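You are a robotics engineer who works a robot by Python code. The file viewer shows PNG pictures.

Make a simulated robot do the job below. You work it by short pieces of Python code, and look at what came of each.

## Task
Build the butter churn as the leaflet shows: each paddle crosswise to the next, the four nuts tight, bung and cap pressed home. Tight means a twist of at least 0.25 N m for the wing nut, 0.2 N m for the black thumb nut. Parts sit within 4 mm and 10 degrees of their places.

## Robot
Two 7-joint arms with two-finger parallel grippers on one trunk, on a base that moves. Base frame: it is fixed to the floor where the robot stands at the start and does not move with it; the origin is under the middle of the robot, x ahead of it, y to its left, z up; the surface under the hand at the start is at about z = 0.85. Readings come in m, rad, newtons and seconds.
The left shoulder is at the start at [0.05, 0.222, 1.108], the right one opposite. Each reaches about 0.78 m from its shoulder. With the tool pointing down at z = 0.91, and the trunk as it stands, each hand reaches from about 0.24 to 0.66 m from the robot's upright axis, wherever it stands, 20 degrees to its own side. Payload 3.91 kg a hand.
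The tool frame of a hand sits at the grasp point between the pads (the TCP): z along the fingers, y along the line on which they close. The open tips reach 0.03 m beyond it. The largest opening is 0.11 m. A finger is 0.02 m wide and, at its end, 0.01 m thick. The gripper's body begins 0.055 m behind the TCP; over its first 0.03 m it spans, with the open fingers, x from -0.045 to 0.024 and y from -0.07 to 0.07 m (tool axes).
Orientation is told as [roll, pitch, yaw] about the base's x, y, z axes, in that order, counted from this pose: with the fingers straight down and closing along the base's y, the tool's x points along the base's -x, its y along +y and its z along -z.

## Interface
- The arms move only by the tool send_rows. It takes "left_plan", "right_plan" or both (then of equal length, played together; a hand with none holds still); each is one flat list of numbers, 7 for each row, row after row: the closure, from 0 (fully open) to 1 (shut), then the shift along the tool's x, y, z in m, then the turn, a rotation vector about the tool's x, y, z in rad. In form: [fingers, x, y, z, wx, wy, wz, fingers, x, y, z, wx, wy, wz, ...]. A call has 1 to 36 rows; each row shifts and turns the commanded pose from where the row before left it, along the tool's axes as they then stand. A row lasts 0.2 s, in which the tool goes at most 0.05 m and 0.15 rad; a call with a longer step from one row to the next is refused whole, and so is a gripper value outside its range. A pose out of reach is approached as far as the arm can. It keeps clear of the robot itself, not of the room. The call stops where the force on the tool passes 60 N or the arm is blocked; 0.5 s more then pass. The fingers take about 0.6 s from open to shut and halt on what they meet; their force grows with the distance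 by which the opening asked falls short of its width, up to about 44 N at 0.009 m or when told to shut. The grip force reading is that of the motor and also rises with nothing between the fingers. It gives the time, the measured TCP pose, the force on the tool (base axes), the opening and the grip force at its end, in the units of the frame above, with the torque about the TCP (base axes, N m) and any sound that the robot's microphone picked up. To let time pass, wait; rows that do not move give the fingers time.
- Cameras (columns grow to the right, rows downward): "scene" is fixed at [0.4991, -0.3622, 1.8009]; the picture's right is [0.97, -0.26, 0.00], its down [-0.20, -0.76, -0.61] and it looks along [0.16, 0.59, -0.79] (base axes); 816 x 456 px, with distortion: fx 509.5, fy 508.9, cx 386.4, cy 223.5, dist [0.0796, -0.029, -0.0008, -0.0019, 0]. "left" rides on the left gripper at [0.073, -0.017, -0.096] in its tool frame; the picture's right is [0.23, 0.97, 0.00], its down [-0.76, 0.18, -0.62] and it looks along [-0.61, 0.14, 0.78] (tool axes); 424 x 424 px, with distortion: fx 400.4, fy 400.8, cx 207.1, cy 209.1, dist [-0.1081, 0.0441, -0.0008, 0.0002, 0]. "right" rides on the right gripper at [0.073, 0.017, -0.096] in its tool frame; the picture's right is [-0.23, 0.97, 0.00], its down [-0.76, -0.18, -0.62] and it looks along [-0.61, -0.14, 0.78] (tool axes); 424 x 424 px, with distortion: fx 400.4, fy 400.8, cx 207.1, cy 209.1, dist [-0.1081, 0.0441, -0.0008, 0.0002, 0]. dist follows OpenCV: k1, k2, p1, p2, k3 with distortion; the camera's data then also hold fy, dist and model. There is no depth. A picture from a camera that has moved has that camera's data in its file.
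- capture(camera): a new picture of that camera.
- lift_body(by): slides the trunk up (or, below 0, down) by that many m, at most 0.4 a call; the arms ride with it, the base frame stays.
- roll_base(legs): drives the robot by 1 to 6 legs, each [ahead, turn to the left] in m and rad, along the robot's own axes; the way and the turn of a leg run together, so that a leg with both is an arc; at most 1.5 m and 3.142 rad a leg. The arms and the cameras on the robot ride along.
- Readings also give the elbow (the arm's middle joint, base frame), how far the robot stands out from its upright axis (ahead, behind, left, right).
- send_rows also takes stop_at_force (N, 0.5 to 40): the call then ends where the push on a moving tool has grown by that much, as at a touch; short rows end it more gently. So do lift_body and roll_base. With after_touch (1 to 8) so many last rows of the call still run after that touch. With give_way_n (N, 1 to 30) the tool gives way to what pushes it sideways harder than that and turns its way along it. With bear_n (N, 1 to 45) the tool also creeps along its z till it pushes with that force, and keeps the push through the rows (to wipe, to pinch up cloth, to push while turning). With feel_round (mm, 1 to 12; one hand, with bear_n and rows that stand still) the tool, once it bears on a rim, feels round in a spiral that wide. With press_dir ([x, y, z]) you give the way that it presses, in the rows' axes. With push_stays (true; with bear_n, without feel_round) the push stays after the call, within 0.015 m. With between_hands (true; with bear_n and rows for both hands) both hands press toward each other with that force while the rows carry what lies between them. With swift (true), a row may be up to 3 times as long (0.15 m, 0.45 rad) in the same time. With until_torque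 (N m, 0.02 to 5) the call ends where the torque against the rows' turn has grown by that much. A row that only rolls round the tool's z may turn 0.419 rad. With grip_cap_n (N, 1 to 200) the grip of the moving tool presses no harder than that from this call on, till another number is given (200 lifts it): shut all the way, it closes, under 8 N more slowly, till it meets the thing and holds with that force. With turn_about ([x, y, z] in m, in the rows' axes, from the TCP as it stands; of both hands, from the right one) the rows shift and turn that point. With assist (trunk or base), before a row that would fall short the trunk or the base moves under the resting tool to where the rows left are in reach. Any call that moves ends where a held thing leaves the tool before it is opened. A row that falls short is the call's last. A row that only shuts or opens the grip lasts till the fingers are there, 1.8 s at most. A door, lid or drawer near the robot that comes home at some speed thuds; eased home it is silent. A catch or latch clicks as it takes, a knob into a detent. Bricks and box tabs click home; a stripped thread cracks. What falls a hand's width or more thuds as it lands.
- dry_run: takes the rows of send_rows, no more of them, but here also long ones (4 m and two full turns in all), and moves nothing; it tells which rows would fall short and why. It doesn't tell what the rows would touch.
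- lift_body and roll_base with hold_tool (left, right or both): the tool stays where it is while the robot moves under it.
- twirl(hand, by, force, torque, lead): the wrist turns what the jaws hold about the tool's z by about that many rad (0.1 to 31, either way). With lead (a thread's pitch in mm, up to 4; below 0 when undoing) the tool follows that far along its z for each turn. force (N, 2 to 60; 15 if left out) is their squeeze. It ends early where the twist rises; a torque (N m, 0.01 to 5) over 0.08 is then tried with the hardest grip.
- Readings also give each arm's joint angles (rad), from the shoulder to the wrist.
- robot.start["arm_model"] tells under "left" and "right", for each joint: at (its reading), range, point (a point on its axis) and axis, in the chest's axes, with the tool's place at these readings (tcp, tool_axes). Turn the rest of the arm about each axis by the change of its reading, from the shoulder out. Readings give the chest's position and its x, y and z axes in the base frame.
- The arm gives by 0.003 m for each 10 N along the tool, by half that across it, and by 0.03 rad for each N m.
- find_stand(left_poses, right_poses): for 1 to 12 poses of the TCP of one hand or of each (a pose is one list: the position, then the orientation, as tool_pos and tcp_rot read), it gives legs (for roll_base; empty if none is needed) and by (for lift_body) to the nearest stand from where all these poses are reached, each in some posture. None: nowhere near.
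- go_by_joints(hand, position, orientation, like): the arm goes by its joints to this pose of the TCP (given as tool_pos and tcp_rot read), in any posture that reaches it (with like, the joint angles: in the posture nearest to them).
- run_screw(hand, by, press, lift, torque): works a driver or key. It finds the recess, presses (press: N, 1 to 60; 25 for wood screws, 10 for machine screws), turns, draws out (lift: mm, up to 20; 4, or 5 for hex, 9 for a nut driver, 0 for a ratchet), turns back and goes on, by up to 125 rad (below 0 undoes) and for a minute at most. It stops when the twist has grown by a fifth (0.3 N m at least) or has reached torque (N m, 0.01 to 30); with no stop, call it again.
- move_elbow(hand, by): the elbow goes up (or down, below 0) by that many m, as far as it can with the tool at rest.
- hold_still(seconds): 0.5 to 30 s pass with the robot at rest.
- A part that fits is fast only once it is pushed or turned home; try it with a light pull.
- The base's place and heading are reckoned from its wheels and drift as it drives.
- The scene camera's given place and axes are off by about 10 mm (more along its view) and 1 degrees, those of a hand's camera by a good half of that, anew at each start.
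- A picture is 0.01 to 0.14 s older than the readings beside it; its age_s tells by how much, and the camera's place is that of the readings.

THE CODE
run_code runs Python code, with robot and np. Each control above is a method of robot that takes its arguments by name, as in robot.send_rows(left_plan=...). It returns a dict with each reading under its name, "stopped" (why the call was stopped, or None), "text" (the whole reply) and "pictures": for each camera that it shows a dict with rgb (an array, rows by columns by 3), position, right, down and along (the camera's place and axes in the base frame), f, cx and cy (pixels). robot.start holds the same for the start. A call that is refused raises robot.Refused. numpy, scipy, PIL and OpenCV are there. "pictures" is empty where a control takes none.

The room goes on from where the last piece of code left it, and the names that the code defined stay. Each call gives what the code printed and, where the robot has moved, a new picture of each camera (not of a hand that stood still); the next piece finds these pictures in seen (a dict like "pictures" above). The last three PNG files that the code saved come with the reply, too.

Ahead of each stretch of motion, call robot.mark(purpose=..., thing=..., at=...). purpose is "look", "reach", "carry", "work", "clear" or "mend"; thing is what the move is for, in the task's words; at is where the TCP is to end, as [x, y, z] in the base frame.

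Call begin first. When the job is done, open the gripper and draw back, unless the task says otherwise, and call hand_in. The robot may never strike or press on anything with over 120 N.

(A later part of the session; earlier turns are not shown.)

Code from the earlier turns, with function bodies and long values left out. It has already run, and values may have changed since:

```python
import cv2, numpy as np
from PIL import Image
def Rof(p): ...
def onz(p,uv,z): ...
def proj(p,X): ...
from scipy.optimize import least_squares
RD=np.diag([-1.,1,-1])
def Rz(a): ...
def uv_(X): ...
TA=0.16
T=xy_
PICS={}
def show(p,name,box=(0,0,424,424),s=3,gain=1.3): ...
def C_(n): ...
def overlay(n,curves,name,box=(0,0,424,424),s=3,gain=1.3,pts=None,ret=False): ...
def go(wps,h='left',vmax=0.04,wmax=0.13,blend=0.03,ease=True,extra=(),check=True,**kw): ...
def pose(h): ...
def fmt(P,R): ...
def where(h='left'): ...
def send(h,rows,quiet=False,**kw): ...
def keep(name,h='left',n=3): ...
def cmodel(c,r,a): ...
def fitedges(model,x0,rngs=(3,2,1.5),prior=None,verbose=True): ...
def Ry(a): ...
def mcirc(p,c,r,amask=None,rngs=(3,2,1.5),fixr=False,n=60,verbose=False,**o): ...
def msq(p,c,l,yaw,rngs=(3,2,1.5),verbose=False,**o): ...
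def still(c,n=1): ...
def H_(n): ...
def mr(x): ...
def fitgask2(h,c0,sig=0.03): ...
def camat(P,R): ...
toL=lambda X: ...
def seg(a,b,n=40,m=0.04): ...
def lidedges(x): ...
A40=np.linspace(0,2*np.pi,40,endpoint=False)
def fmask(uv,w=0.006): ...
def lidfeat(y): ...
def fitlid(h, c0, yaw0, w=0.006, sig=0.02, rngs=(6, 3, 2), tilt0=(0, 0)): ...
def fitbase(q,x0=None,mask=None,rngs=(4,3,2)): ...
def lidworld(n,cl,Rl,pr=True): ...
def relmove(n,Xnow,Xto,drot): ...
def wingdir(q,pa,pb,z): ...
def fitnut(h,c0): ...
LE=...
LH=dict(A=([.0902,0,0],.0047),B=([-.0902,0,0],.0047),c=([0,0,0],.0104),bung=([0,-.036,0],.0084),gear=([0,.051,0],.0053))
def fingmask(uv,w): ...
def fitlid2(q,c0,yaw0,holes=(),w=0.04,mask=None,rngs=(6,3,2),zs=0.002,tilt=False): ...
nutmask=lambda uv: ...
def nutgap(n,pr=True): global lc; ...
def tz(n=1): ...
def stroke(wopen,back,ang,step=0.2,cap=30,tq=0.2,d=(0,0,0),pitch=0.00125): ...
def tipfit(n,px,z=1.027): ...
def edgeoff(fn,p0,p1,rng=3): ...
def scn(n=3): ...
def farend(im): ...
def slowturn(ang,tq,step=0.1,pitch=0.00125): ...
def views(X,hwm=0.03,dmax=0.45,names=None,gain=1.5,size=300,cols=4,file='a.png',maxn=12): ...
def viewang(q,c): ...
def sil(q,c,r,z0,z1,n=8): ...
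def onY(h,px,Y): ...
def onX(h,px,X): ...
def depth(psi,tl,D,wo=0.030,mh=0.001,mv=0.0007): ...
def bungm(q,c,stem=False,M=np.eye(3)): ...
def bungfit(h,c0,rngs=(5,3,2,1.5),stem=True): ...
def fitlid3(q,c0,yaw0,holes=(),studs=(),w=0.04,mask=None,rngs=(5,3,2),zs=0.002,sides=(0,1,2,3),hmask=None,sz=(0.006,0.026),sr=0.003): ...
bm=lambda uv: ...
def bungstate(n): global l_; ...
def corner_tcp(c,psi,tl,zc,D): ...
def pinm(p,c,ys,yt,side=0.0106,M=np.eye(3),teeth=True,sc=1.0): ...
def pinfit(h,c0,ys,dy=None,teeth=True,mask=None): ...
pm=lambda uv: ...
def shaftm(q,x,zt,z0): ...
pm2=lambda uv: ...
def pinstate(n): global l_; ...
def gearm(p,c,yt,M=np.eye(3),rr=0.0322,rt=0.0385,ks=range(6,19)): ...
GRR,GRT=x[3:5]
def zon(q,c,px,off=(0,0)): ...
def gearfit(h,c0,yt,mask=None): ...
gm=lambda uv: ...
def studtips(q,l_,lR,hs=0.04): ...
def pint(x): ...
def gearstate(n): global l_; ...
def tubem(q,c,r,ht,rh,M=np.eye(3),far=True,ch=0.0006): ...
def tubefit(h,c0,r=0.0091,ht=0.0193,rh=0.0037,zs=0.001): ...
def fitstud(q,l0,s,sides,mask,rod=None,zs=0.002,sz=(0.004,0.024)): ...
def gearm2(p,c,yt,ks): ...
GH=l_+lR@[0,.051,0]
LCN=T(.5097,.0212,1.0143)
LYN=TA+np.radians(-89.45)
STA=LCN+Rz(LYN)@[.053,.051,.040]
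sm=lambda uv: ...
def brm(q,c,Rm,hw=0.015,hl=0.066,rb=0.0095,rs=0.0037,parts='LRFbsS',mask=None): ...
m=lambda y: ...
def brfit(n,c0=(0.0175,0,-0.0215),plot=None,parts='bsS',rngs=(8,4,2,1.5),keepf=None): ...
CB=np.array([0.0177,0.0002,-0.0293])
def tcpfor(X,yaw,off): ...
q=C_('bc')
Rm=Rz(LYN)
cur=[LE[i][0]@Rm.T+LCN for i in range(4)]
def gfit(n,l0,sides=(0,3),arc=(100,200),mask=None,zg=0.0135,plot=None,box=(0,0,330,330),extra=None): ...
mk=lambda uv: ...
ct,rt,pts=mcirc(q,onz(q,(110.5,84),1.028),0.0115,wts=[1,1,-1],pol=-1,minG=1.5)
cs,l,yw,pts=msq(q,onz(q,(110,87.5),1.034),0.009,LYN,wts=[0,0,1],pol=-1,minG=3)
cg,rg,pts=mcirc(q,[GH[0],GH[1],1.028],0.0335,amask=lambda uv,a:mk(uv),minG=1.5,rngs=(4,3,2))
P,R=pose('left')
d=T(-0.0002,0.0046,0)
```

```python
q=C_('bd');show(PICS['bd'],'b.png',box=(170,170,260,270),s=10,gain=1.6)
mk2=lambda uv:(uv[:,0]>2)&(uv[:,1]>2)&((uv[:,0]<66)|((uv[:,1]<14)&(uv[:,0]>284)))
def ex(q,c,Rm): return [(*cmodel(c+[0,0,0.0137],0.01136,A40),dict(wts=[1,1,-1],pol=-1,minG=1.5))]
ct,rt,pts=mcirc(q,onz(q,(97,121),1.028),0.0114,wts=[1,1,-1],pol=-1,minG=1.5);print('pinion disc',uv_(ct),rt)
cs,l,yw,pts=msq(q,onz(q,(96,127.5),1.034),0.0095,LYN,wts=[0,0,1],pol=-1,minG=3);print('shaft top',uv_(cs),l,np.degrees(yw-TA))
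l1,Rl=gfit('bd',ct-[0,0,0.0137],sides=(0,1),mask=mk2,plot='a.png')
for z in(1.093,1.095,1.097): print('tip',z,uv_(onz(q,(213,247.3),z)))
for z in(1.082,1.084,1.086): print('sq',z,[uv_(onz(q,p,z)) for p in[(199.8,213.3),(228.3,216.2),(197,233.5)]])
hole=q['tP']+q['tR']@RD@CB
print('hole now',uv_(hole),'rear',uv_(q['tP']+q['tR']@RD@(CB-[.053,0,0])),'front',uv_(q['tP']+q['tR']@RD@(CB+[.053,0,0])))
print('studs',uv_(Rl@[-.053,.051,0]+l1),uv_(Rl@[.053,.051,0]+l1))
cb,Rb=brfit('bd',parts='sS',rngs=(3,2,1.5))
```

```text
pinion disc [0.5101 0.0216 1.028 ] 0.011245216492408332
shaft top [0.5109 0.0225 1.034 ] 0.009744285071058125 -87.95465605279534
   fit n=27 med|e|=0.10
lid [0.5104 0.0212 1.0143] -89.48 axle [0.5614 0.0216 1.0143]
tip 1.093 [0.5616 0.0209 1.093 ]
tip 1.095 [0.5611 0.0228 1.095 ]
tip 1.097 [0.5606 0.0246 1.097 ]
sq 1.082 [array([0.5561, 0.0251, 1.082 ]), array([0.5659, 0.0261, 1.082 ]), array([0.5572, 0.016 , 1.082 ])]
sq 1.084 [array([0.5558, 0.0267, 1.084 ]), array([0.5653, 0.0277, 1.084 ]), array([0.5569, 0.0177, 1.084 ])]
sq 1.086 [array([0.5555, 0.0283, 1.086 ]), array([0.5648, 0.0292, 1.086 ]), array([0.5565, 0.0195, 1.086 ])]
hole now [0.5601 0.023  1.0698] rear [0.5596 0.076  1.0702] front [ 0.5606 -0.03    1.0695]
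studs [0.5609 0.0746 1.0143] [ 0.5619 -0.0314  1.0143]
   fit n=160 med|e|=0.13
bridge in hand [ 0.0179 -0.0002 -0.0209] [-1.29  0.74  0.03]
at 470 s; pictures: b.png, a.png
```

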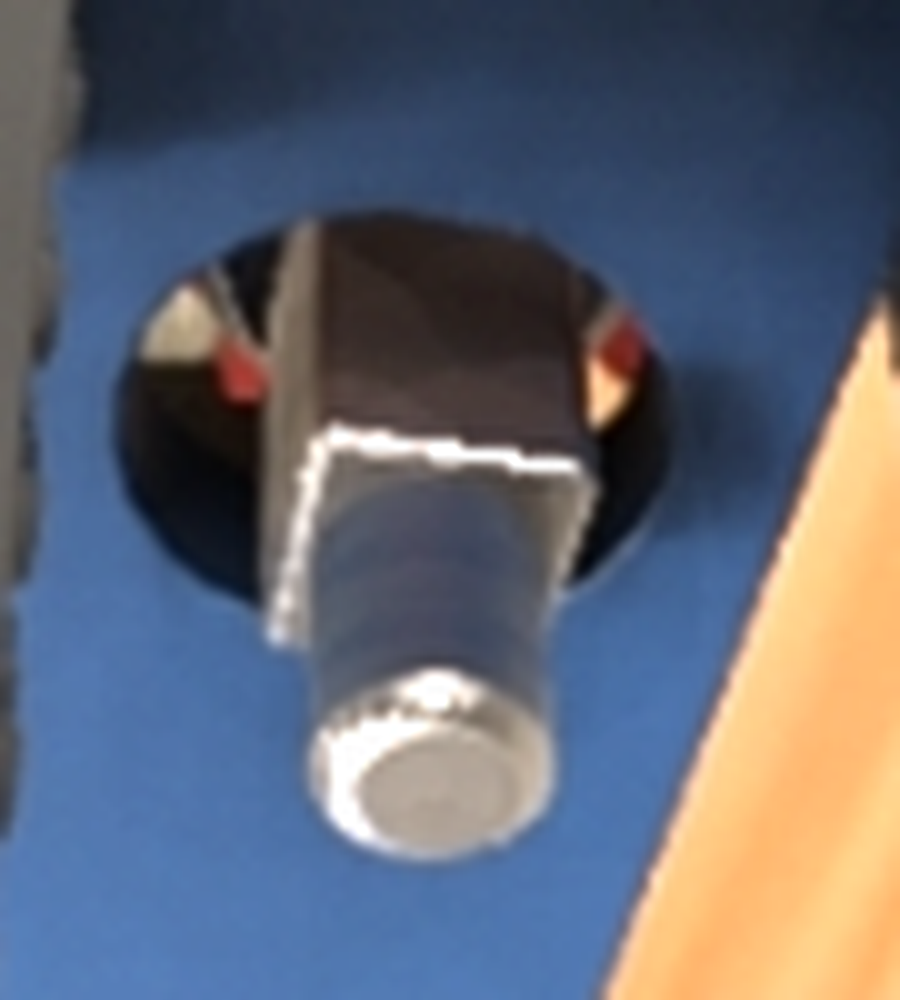

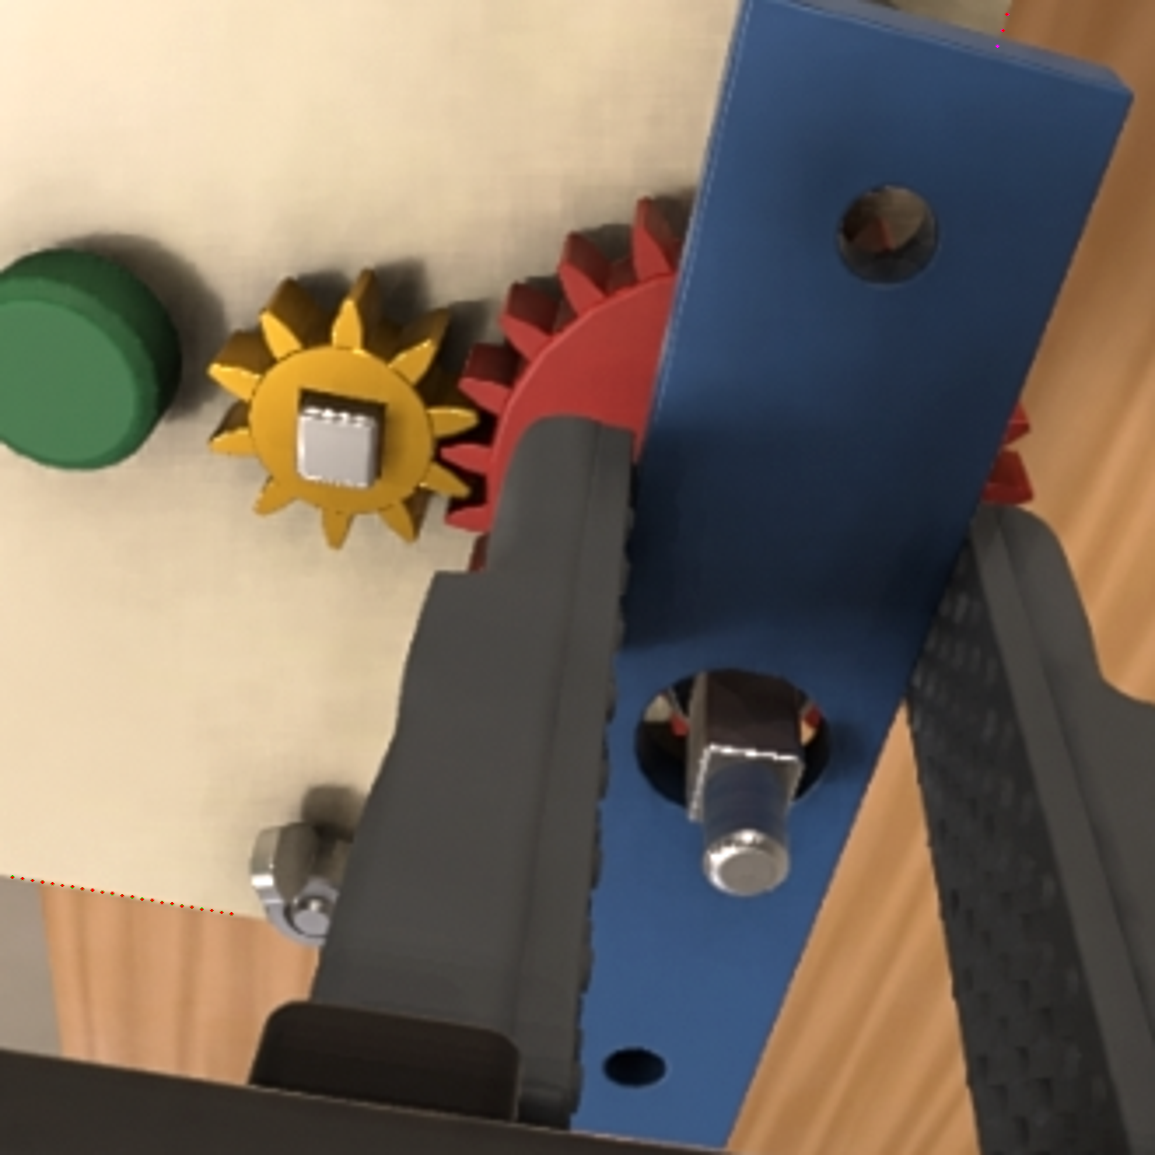

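```python
Xto=T(.5612,.0219,1.0668)
ax=q['tR']@np.array([0,1,0.])
Pn,Rn=relmove('bd',hole,Xto,-ax*np.radians(0.3)*1.0)
print(fmt(Pn,Rn))
if fmt(Pn,Rn).find('tilt -0.3')>=0: Pn,Rn=relmove('bd',hole,Xto,ax*np.radians(0.3));print(fmt(Pn,Rn))
go([(Pn,Rn,1.0,0.002),(Pn-[0,0,0.035],Rn,1.0,0.003)],blend=0.001,ease=False,stop_at_force=3.5)
keep('be');show(PICS['be'],'a.png',s=2.5)
q=C_('be');print('bottom',uv_(q['tP']+q['tR']@RD@CB))
```

```text
[0.5613 0.043  1.0962] roll 0.00 tilt 0.30 yaw -89.50
t=471.3 left F [-0.6 -1.  -1.7] T [0.01 0.02 0.  ] w 0.0296 gf 35.1 elb [0.58 0.32 1.22] q [1.716, 0.89, -1.485, 1.482, 1.649, -1.775, 0.159] chest z 1.1919 stopped: stopped in row 5 (left hand): the force on the tool changed by as much as was asked; the commanded pose now lies on the row's line, as far along as the tool got
    stopped in row 5 (left hand): the force on the tool changed by as much as was asked; the commanded pose now lies on the row's line, as far along as the tool got
   cmd  [0.562  0.0405 1.0926] roll -0.29 tilt -0.02 yaw -89.40
   read [0.5627 0.0406 1.0929] roll -0.34 tilt -0.06 yaw -89.38
   cam  [0.5613 0.0405 1.0923] roll -0.24 tilt 0.01 yaw -89.42
bottom [0.5616 0.0228 1.063 ]
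at 471 s; pictures: scene, left, a.png
```

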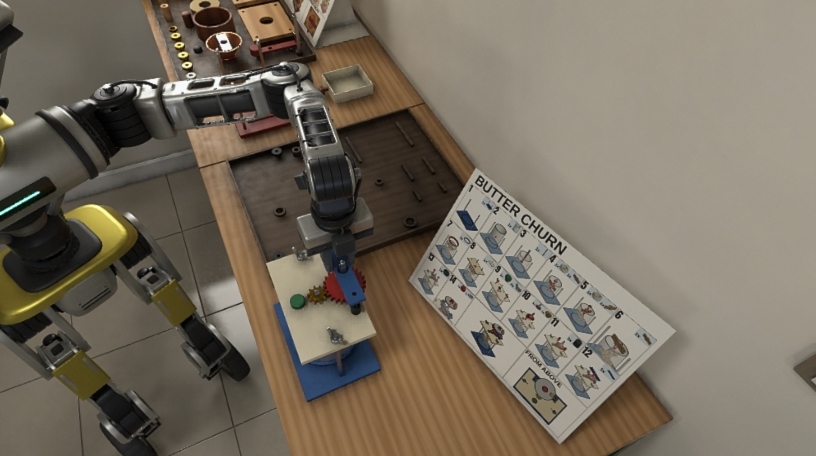

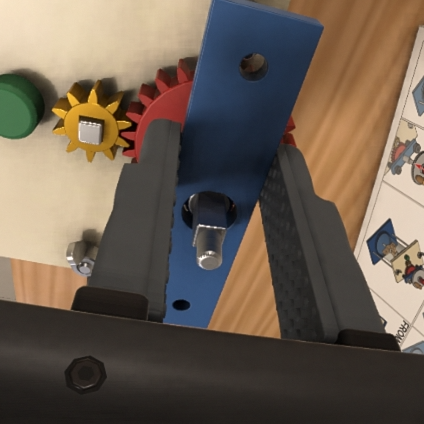

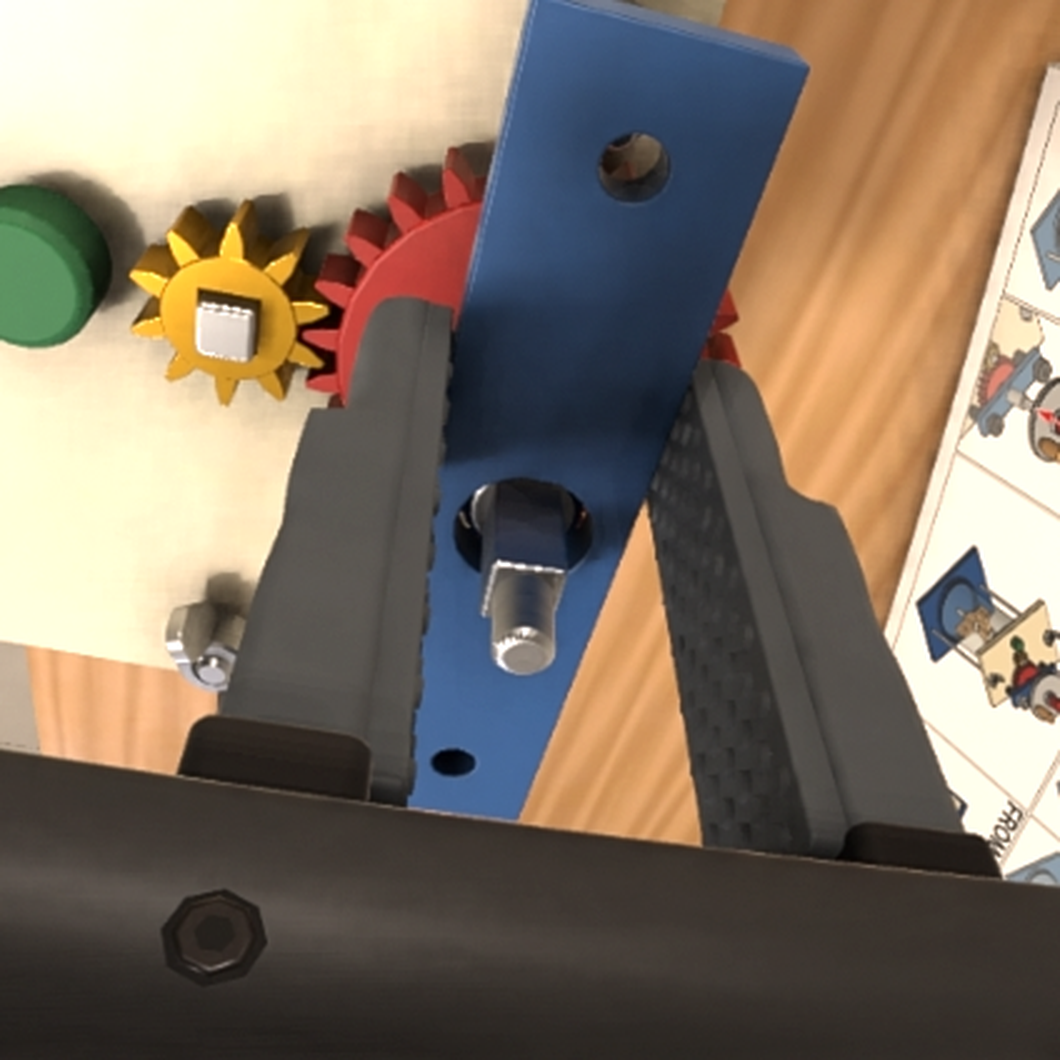

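```python
show(PICS['be'],'b.png',box=(170,180,260,280),s=10,gain=2.2)
ct,rt,pts=mcirc(q,onz(q,(91,125.5),1.028),0.0114,wts=[1,1,-1],pol=-1,minG=1.5);print('pinion disc',uv_(ct),rt)
l1,Rl=gfit('be',ct-[0,0,0.0137],sides=(0,1),mask=mk2)
for z in(1.094,1.095): print('tip',z,uv_(onz(q,(208.8,262),z)))
for z in(1.083,1.084): print('sq',z,[uv_(onz(q,p,z)) for p in[(196,224.8),(226,227.8),(192.7,245.5)]])
hole=q['tP']+q['tR']@RD@CB
print('hole now',uv_(hole))
hb=lambda X,r,a=A40:(cmodel(X,r,a)[0]@RD)@q['tR'].T+q['tP']
ax_=Rl@[0,.051,0]+l1
overlay('be',[hb(CB,0.0096),hb(CB+[0,0,.008],0.0096),cmodel([ax_[0],ax_[1],1.0635],0.009,A40)[0]],'a.png',box=(170,180,260,280),s=10,gain=2.2)
```

```text
pinion disc [0.5101 0.0219 1.028 ] 0.011235728281421012
   fit n=26 med|e|=0.07
lid [0.5104 0.0213 1.0143] -89.52 axle [0.5614 0.0218 1.0143]
tip 1.094 [0.5615 0.0217 1.094 ]
tip 1.095 [0.5613 0.0227 1.095 ]
sq 1.083 [array([0.5562, 0.0262, 1.083 ]), array([0.5659, 0.0273, 1.083 ]), array([0.5571, 0.0171, 1.083 ])]
sq 1.084 [array([0.5561, 0.0271, 1.084 ]), array([0.5656, 0.0281, 1.084 ]), array([0.557, 0.018, 1.084])]
hole now [0.5616 0.0228 1.063 ]
at 471 s; pictures: b.png, a.png
```

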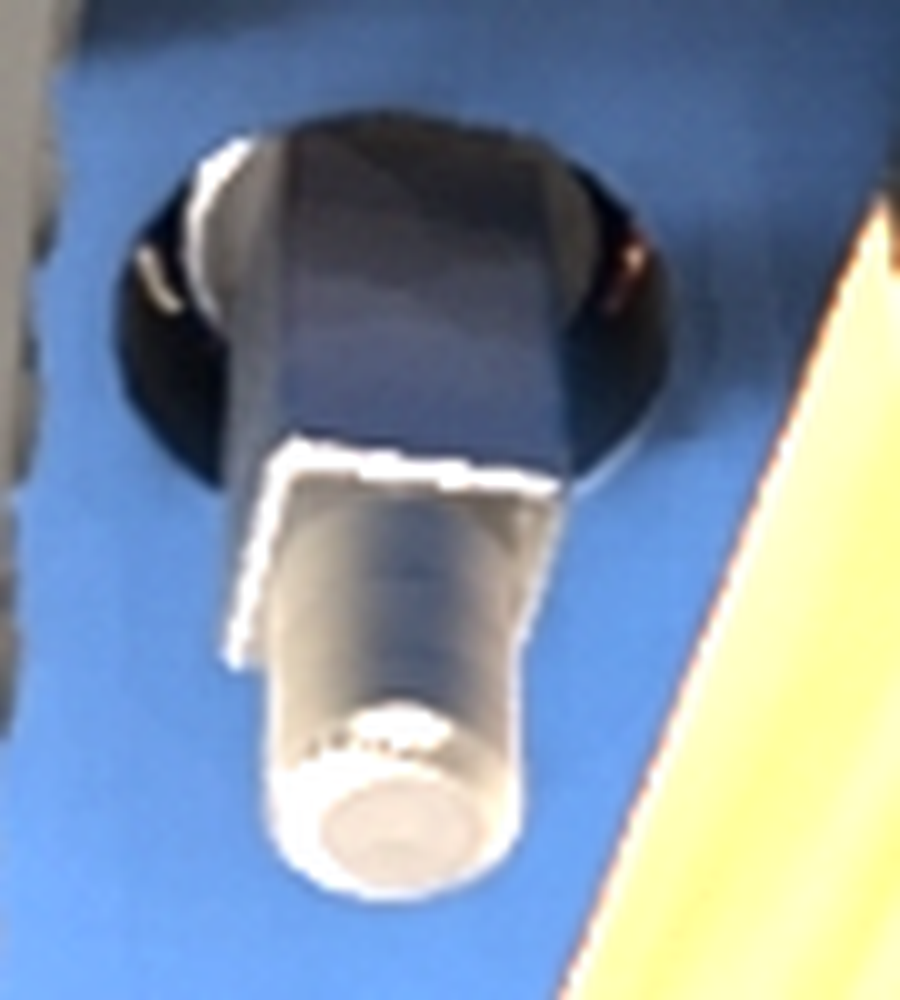

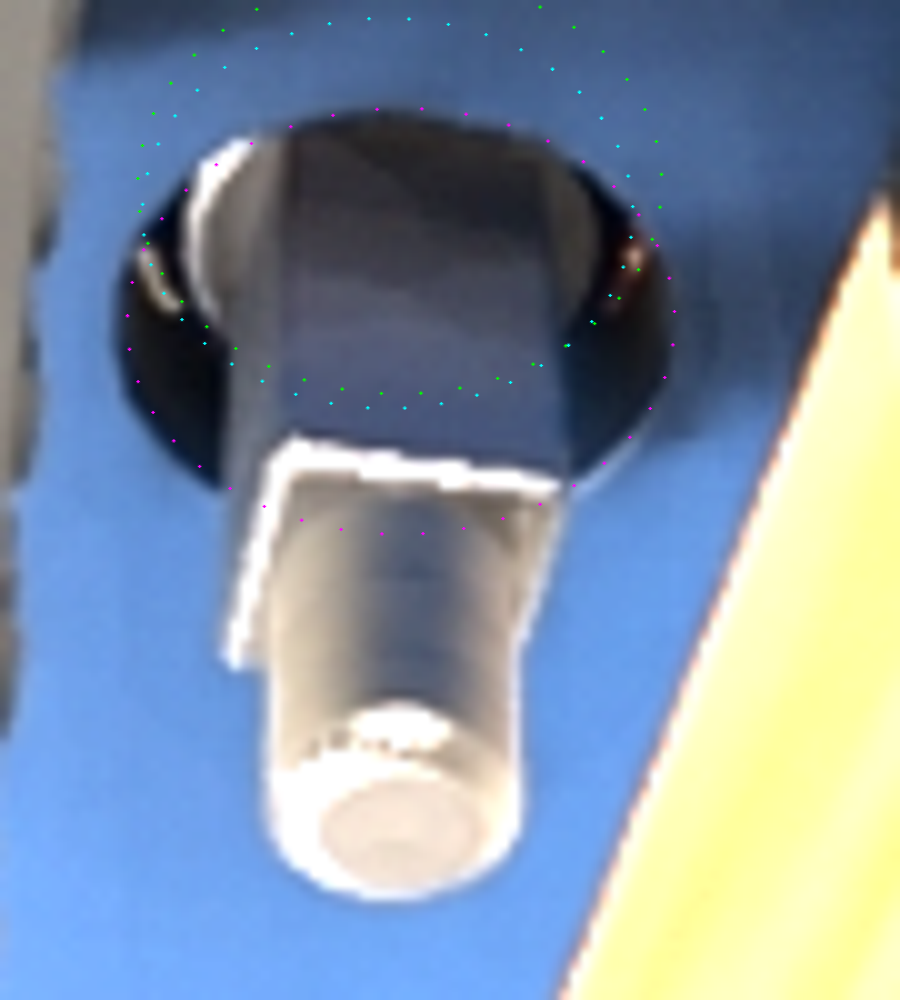

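```python
P,R=pose('left');d=T(-0.0001,-0.0009,0)
go([(P+d,R,1.0,0.001),(P+d-[0,0,0.032],R,1.0,0.003)],blend=0.0005,ease=False,stop_at_force=4)
keep('bf');show(PICS['bf'],'a.png',s=2.5)
q=C_('bf');print('bottom',uv_(q['tP']+q['tR']@RD@CB))
```

```text
t=473.6 left F [ 0.  -1.2 -2.3] T [ 0.05 -0.01  0.02] w 0.0296 gf 35.0 elb [0.59 0.32 1.22] q [1.682, 0.901, -1.489, 1.503, 1.632, -1.74, 0.164] chest z 1.1919 stopped: stopped in row 9 (left hand): the force on the tool changed by as much as was asked; the commanded pose now lies on the row's line, as far along as the tool got
    stopped in row 9 (left hand): the force on the tool changed by as much as was asked; the commanded pose now lies on the row's line, as far along as the tool got
   cmd  [0.5611 0.0416 1.0769] roll -0.22 tilt 0.17 yaw -89.44
   read [0.5605 0.043  1.0771] roll -0.23 tilt 0.17 yaw -89.50
   cam  [0.5618 0.0401 1.0767] roll -0.22 tilt 0.17 yaw -89.39
bottom [0.562  0.0223 1.0474]
at 474 s; pictures: scene, left, a.png
```

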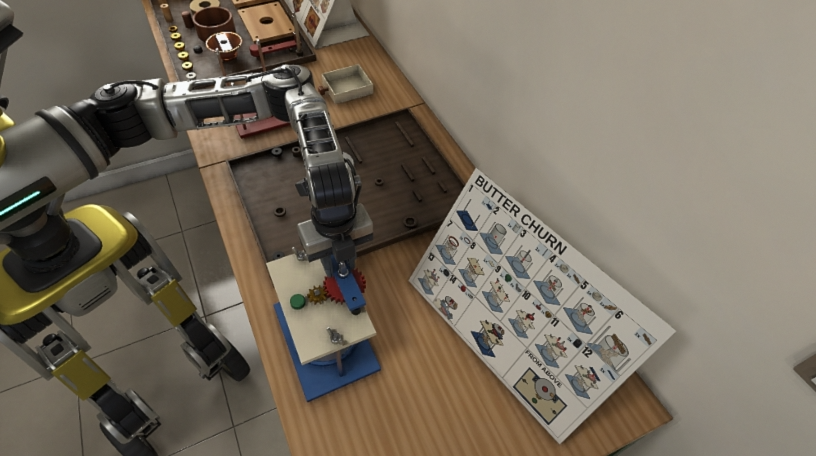

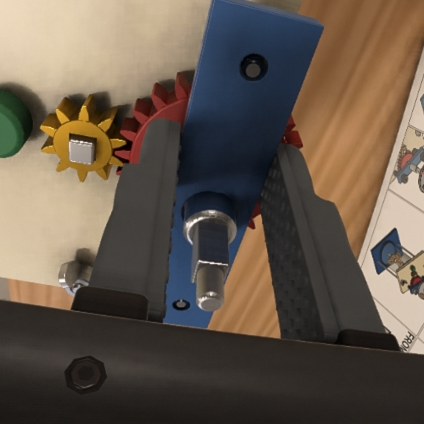

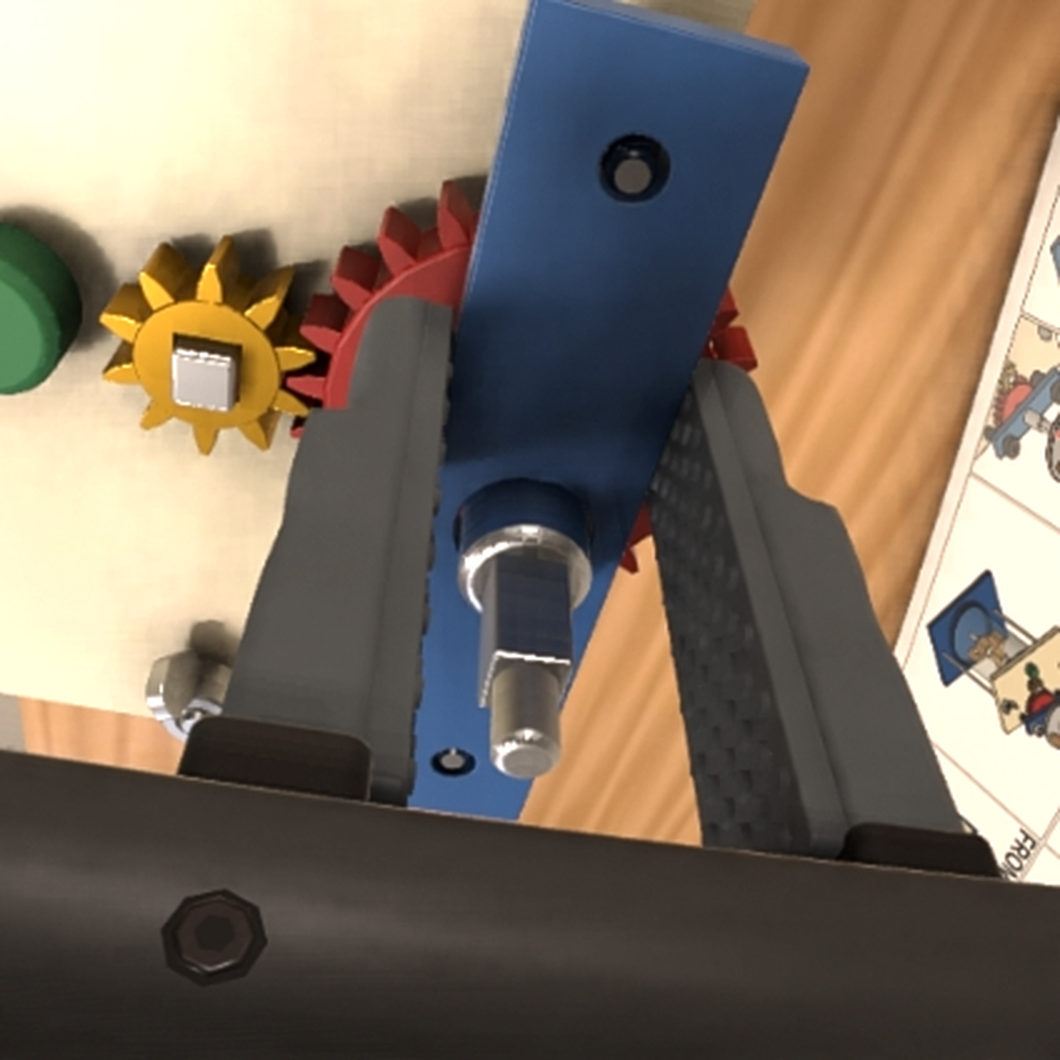

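```python
P,R=pose('left');d=T(0,-0.0003,0)
go([(P+d-[0,0,0.0005],R,1.0,0.001),(P+d-[0,0,0.017],R,1.0,0.0025)],blend=0.0005,ease=False,stop_at_force=6)
keep('bg');show(PICS['bg'],'a.png',s=2.5)
q=C_('bg');print('bottom',uv_(q['tP']+q['tR']@RD@CB))
```

```text
t=475.2 left F [-1.1 -1.8 -2. ] T [ 0.03  0.01 -0.01] w 0.0296 gf 35.4 elb [0.59 0.33 1.21] q [1.672, 0.906, -1.485, 1.506, 1.627, -1.733, 0.162] chest z 1.1918 stopped: stopped in row 5 (left hand): the force on the tool changed by as much as was asked; the commanded pose now lies on the row's line, as far along as the tool got
    stopped in row 5 (left hand): the force on the tool changed by as much as was asked; the commanded pose now lies on the row's line, as far along as the tool got
   cmd  [0.5621 0.0407 1.0728] roll -0.20 tilt 0.32 yaw -89.46
   read [0.5627 0.041  1.0732] roll -0.23 tilt 0.23 yaw -89.50
   cam  [0.5614 0.0405 1.0725] roll -0.18 tilt 0.41 yaw -89.42
bottom [0.5617 0.0226 1.0433]
at 475 s; pictures: scene, left, a.png
```

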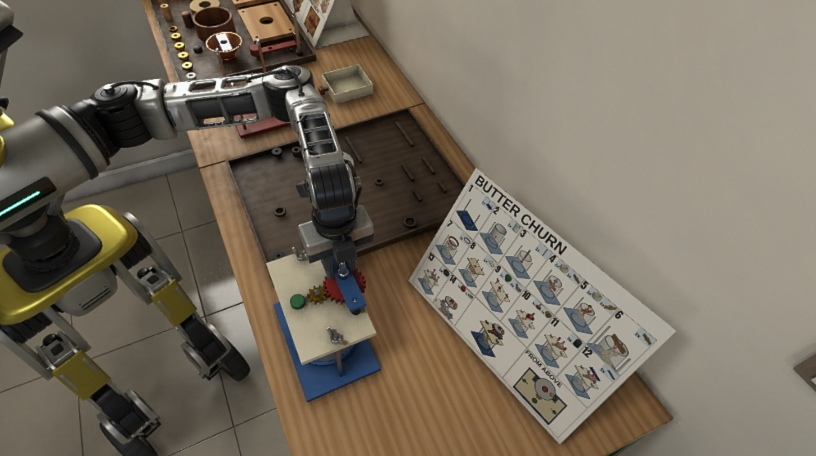

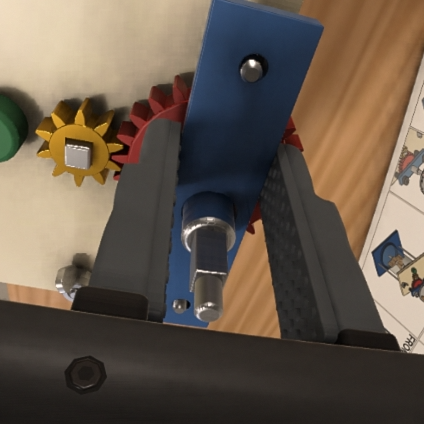

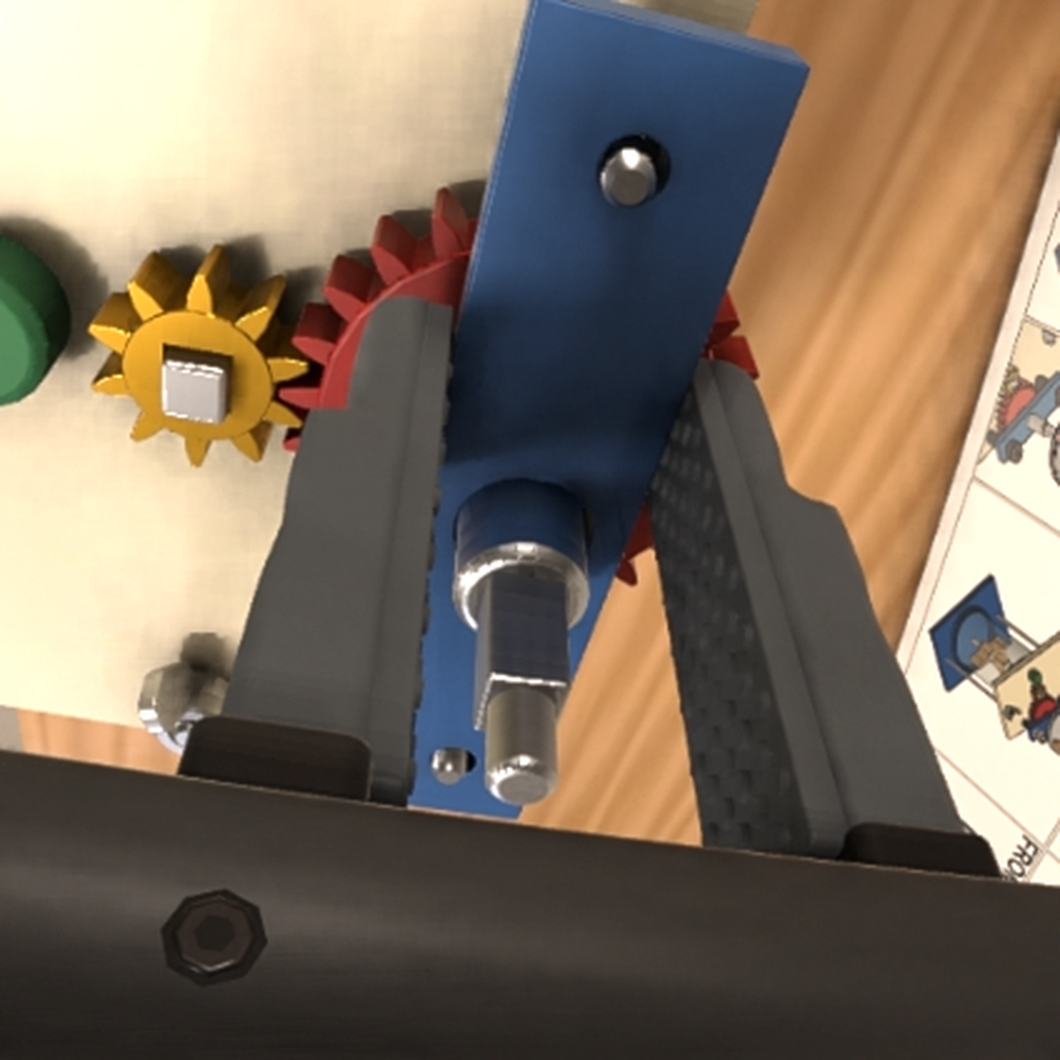

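```python
cs,rs,pts=mcirc(q,onz(q,(251.5,73),1.0543),0.0022,minG=1.5);print('stud B top',uv_(cs),rs)
ct,rt,pts2=mcirc(q,onz(q,(80,150),1.028),0.0114,wts=[1,1,-1],pol=-1,minG=1.5);print('pinion disc',uv_(ct),rt)
l1,Rl=gfit('bg',ct-[0,0,0.0137],sides=(0,1),mask=lambda uv:(uv[:,0]>2)&(uv[:,1]>2)&((uv[:,0]<52)|((uv[:,1]<14)&(uv[:,0]>290))))
print('studs',uv_(Rl@[-.053,.051,0]+l1),uv_(Rl@[.053,.051,0]+l1))
print('holes',uv_(onz(q,(254,67),1.0513)),uv_(onz(q,(181.5,304.5),1.0513)))
a=overlay('bg',[cmodel(cs,rs,A40)[0]],'',box=(230,45,280,95),s=10,gain=1.8,ret=True);b=overlay('bg',[],'',box=(157,280,207,330),s=10,gain=1.8,ret=True)
Image.fromarray(np.hstack([a,b])).save('a.png')
```

```text
stud B top [0.5607 0.0744 1.0543] 0.001976434113734197
pinion disc [0.5102 0.0219 1.028 ] 0.011171328801545958
   fit n=21 med|e|=0.05
lid [0.5106 0.0214 1.0143] -89.34 axle [0.5616 0.022  1.0143]
studs [0.561  0.075  1.0143] [ 0.5622 -0.031   1.0143]
holes [0.5613 0.0756 1.0513] [ 0.5622 -0.0305  1.0513]
at 475 s; pictures: a.png
```

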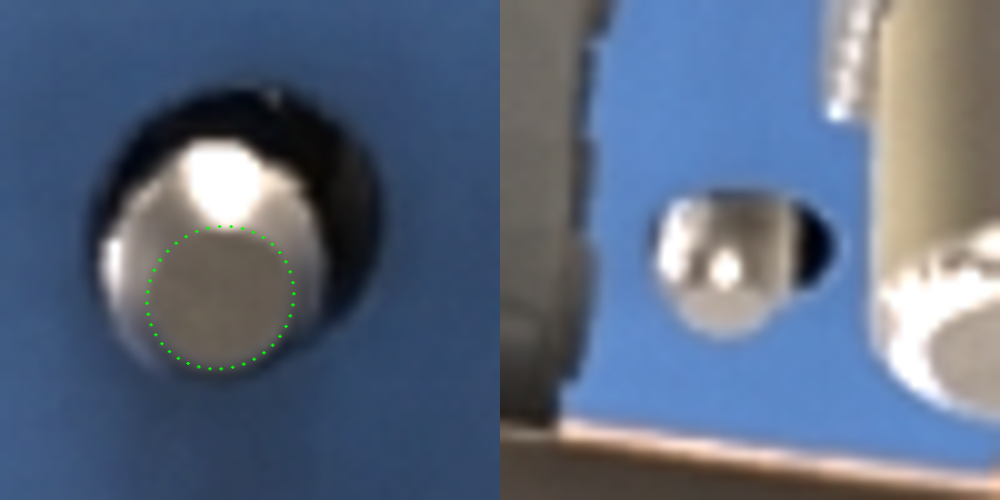

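```python
P,R=pose('left');d=T(-0.0007,-0.001,0)
go([(P+d,R,1.0,0.0007),(P+d-[0,0,0.013],R,1.0,0.002)],blend=0.0003,ease=False,stop_at_force=6)
keep('bh');show(PICS['bh'],'a.png',s=2.5)
q=C_('bh');print('bottom',uv_(q['tP']+q['tR']@RD@CB))
```

```text
t=476.7 left F [ 0.1  1.2 -1.7] T [ 0.01 -0.    0.03] w 0.0296 gf 34.6 elb [0.59 0.32 1.21] q [1.67, 0.902, -1.484, 1.506, 1.625, -1.735, 0.166] chest z 1.1918 stopped: stopped in row 5 (left hand): the force on the tool changed by as much as was asked; the commanded pose now lies on the row's line, as far along as the tool got
    stopped in row 5 (left hand): the force on the tool changed by as much as was asked; the commanded pose now lies on the row's line, as far along as the tool got
   cmd  [0.562  0.041  1.0725] roll -0.20 tilt 0.24 yaw -89.46
   read [0.5622 0.041  1.0729] roll -0.23 tilt 0.17 yaw -89.50
   cam  [0.5618 0.041  1.0721] roll -0.16 tilt 0.31 yaw -89.42
bottom [0.5621 0.0232 1.0429]
at 477 s; pictures: scene, a.png
```

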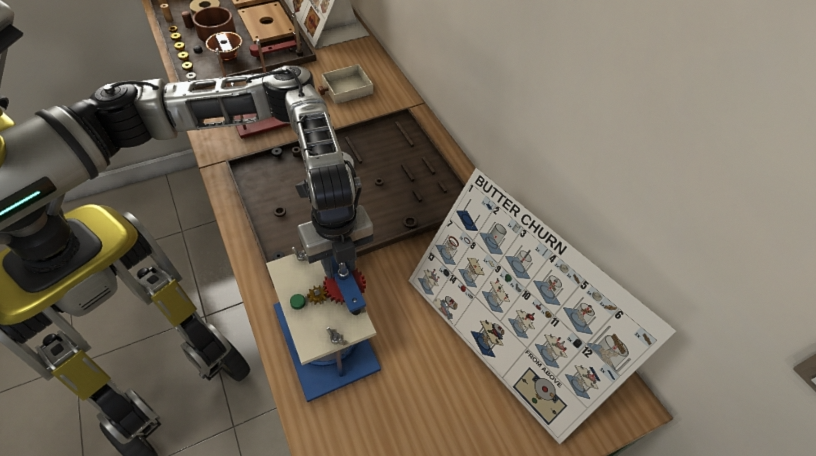

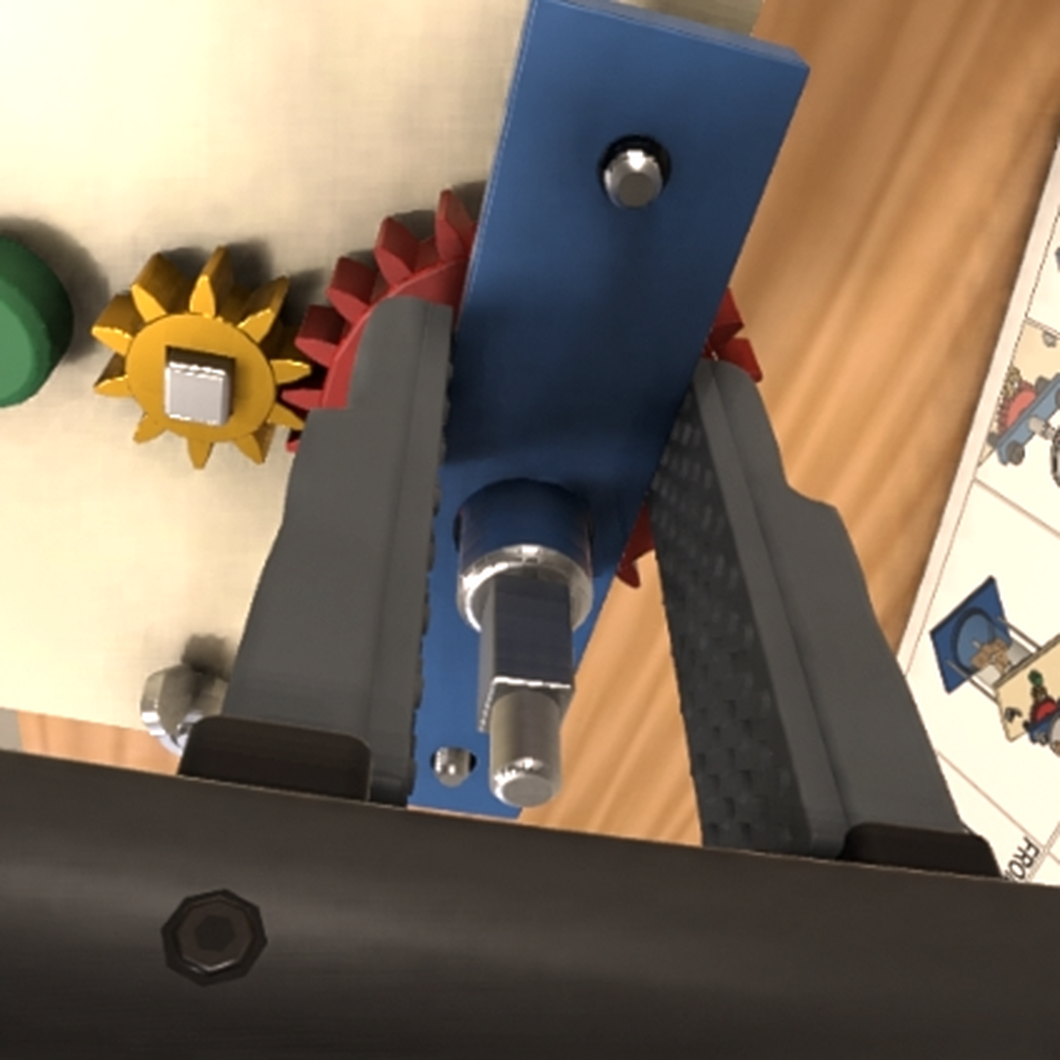

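```python
def studoff(n,pB,pA,plot=True):
    h=H_(n)
    def m(y): return [(h,*cmodel([0.0177-0.053+y[0],y[1]+0.0003,-0.0213+y[2]],0.002,A40),dict(minG=1.0)),(h,*cmodel([0.0177+0.053+y[0],y[3],-0.0213+y[2]],0.002,np.radians(np.linspace(-100,100,20))),dict(minG=1.0))]
    f=lambda y:np.r_[proj(h,[0.0177-0.053+y[0],y[1]+0.0003,-0.0213+y[2]])-pB,proj(h,[0.0177+0.053+y[0],y[3],-0.0213+y[2]])-pA]
    y0=least_squares(f,[0,0,0.003,0],x_scale=1e-3).x;print('by hand',y0.round(4))
    y,pts=fitedges(m,y0,rngs=(1.5,1));print('fit',y.round(4))
    cv=[X for _,X,_,_ in m(y)]+[cmodel([0.0177-0.053,0.0003,-0.0213],0.0039,A40)[0],cmodel([0.0177+0.053,0,-0.0213],0.0039,A40)[0]]
    a=overlay(h,cv,'',box=(230,45,280,95),s=12,gain=1.8,ret=True);b=overlay(h,cv,'',box=(157,280,207,330),s=12,gain=1.8,ret=True)
    Image.fromarray(np.hstack([a,b])).save('a.png')
studoff('bh',np.array([253.4,75.3]),np.array([180.6,309.8]))
views(T(.5605,.0745,1.045),hwm=0.018,dmax=0.2,names=['ta','tb','tc','td','te','sa','sb','sc','sd','se','gd','ge'],file='b.png',maxn=8)
```

```text
by hand [0.0022 0.0004 0.0009 0.0001]
   fit n=57 med|e|=0.10
fit [ 0.0018  0.0003  0.0021 -0.0001]
[('te', 162, 137, 2.5, np.float64(0.118)), ('td', 167, 118, 2.632, np.float64(0.126)), ('ge', 313, 153, 2.941, np.float64(0.139)), ('gd', 310, 139, 3.061, np.float64(0.144)), ('tc', 172, 78, 3.261, np.float64(0.155))]
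at 477 s; pictures: a.png, b.png
```

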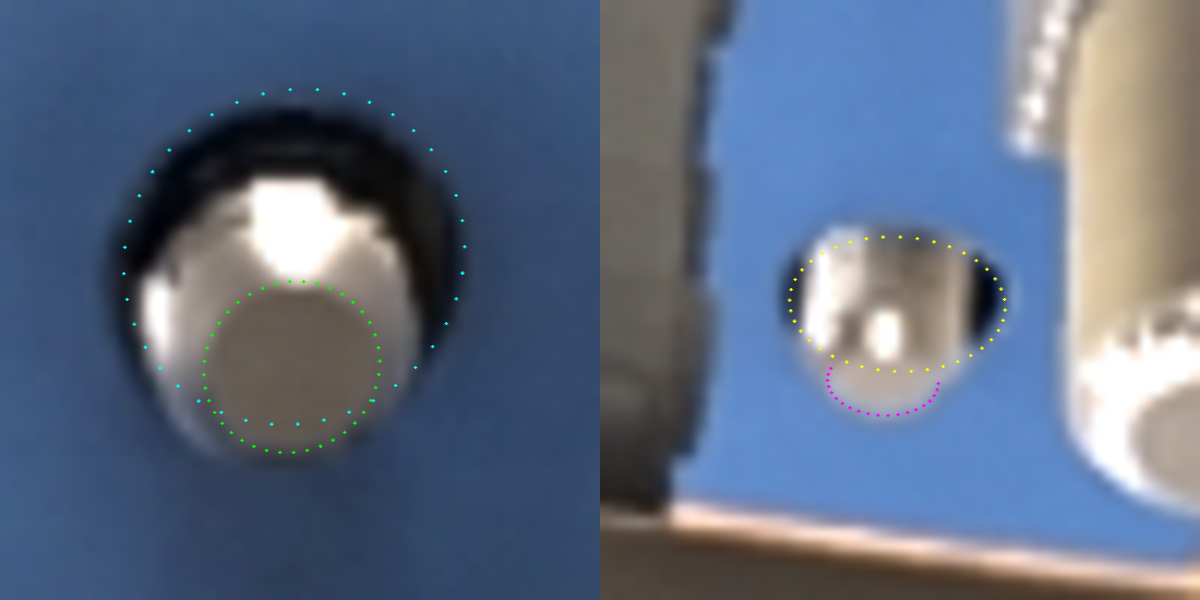

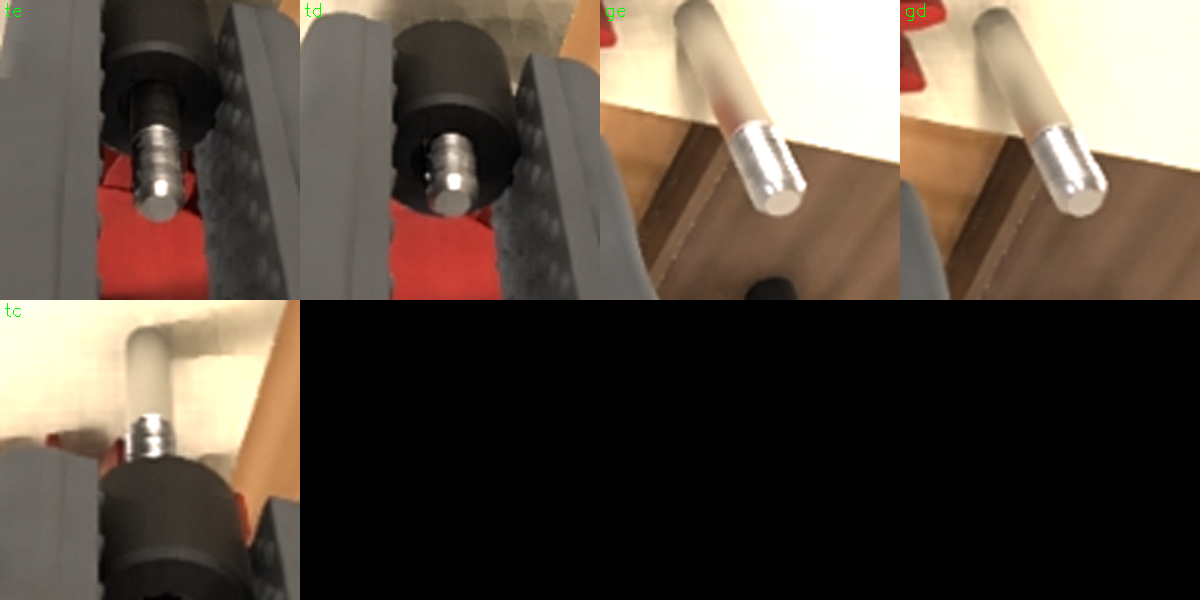

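```python
P,R=pose('left');dl=R.T@T(0,-0.0003,0)
r=send('left',[[1.0,dl[0],dl[1],0,0,0,0]]*6+still(1.0,6),bear_n=4);where()
keep('bi');show(PICS['bi'],'a.png',s=2.5)
q=C_('bi');print('bottom',uv_(q['tP']+q['tR']@RD@CB))
```

```text
t=479.2 left F [1.  2.8 1. ] T [ 0.09 -0.05  0.01] w 0.0296 gf 34.6 elb [0.59 0.33 1.21] q [1.653, 0.899, -1.487, 1.504, 1.613, -1.719, 0.168] chest z 1.1918 stopped: None
   cmd  [0.5601 0.0393 1.0647] roll -0.05 tilt 0.24 yaw -89.40
   read [0.56   0.0395 1.0635] roll -0.06 tilt 0.23 yaw -89.38
   cam  [0.5602 0.0391 1.0658] roll -0.04 tilt 0.25 yaw -89.41
bottom [0.5605 0.0213 1.0366]
at 479 s; pictures: scene, left, a.png
```

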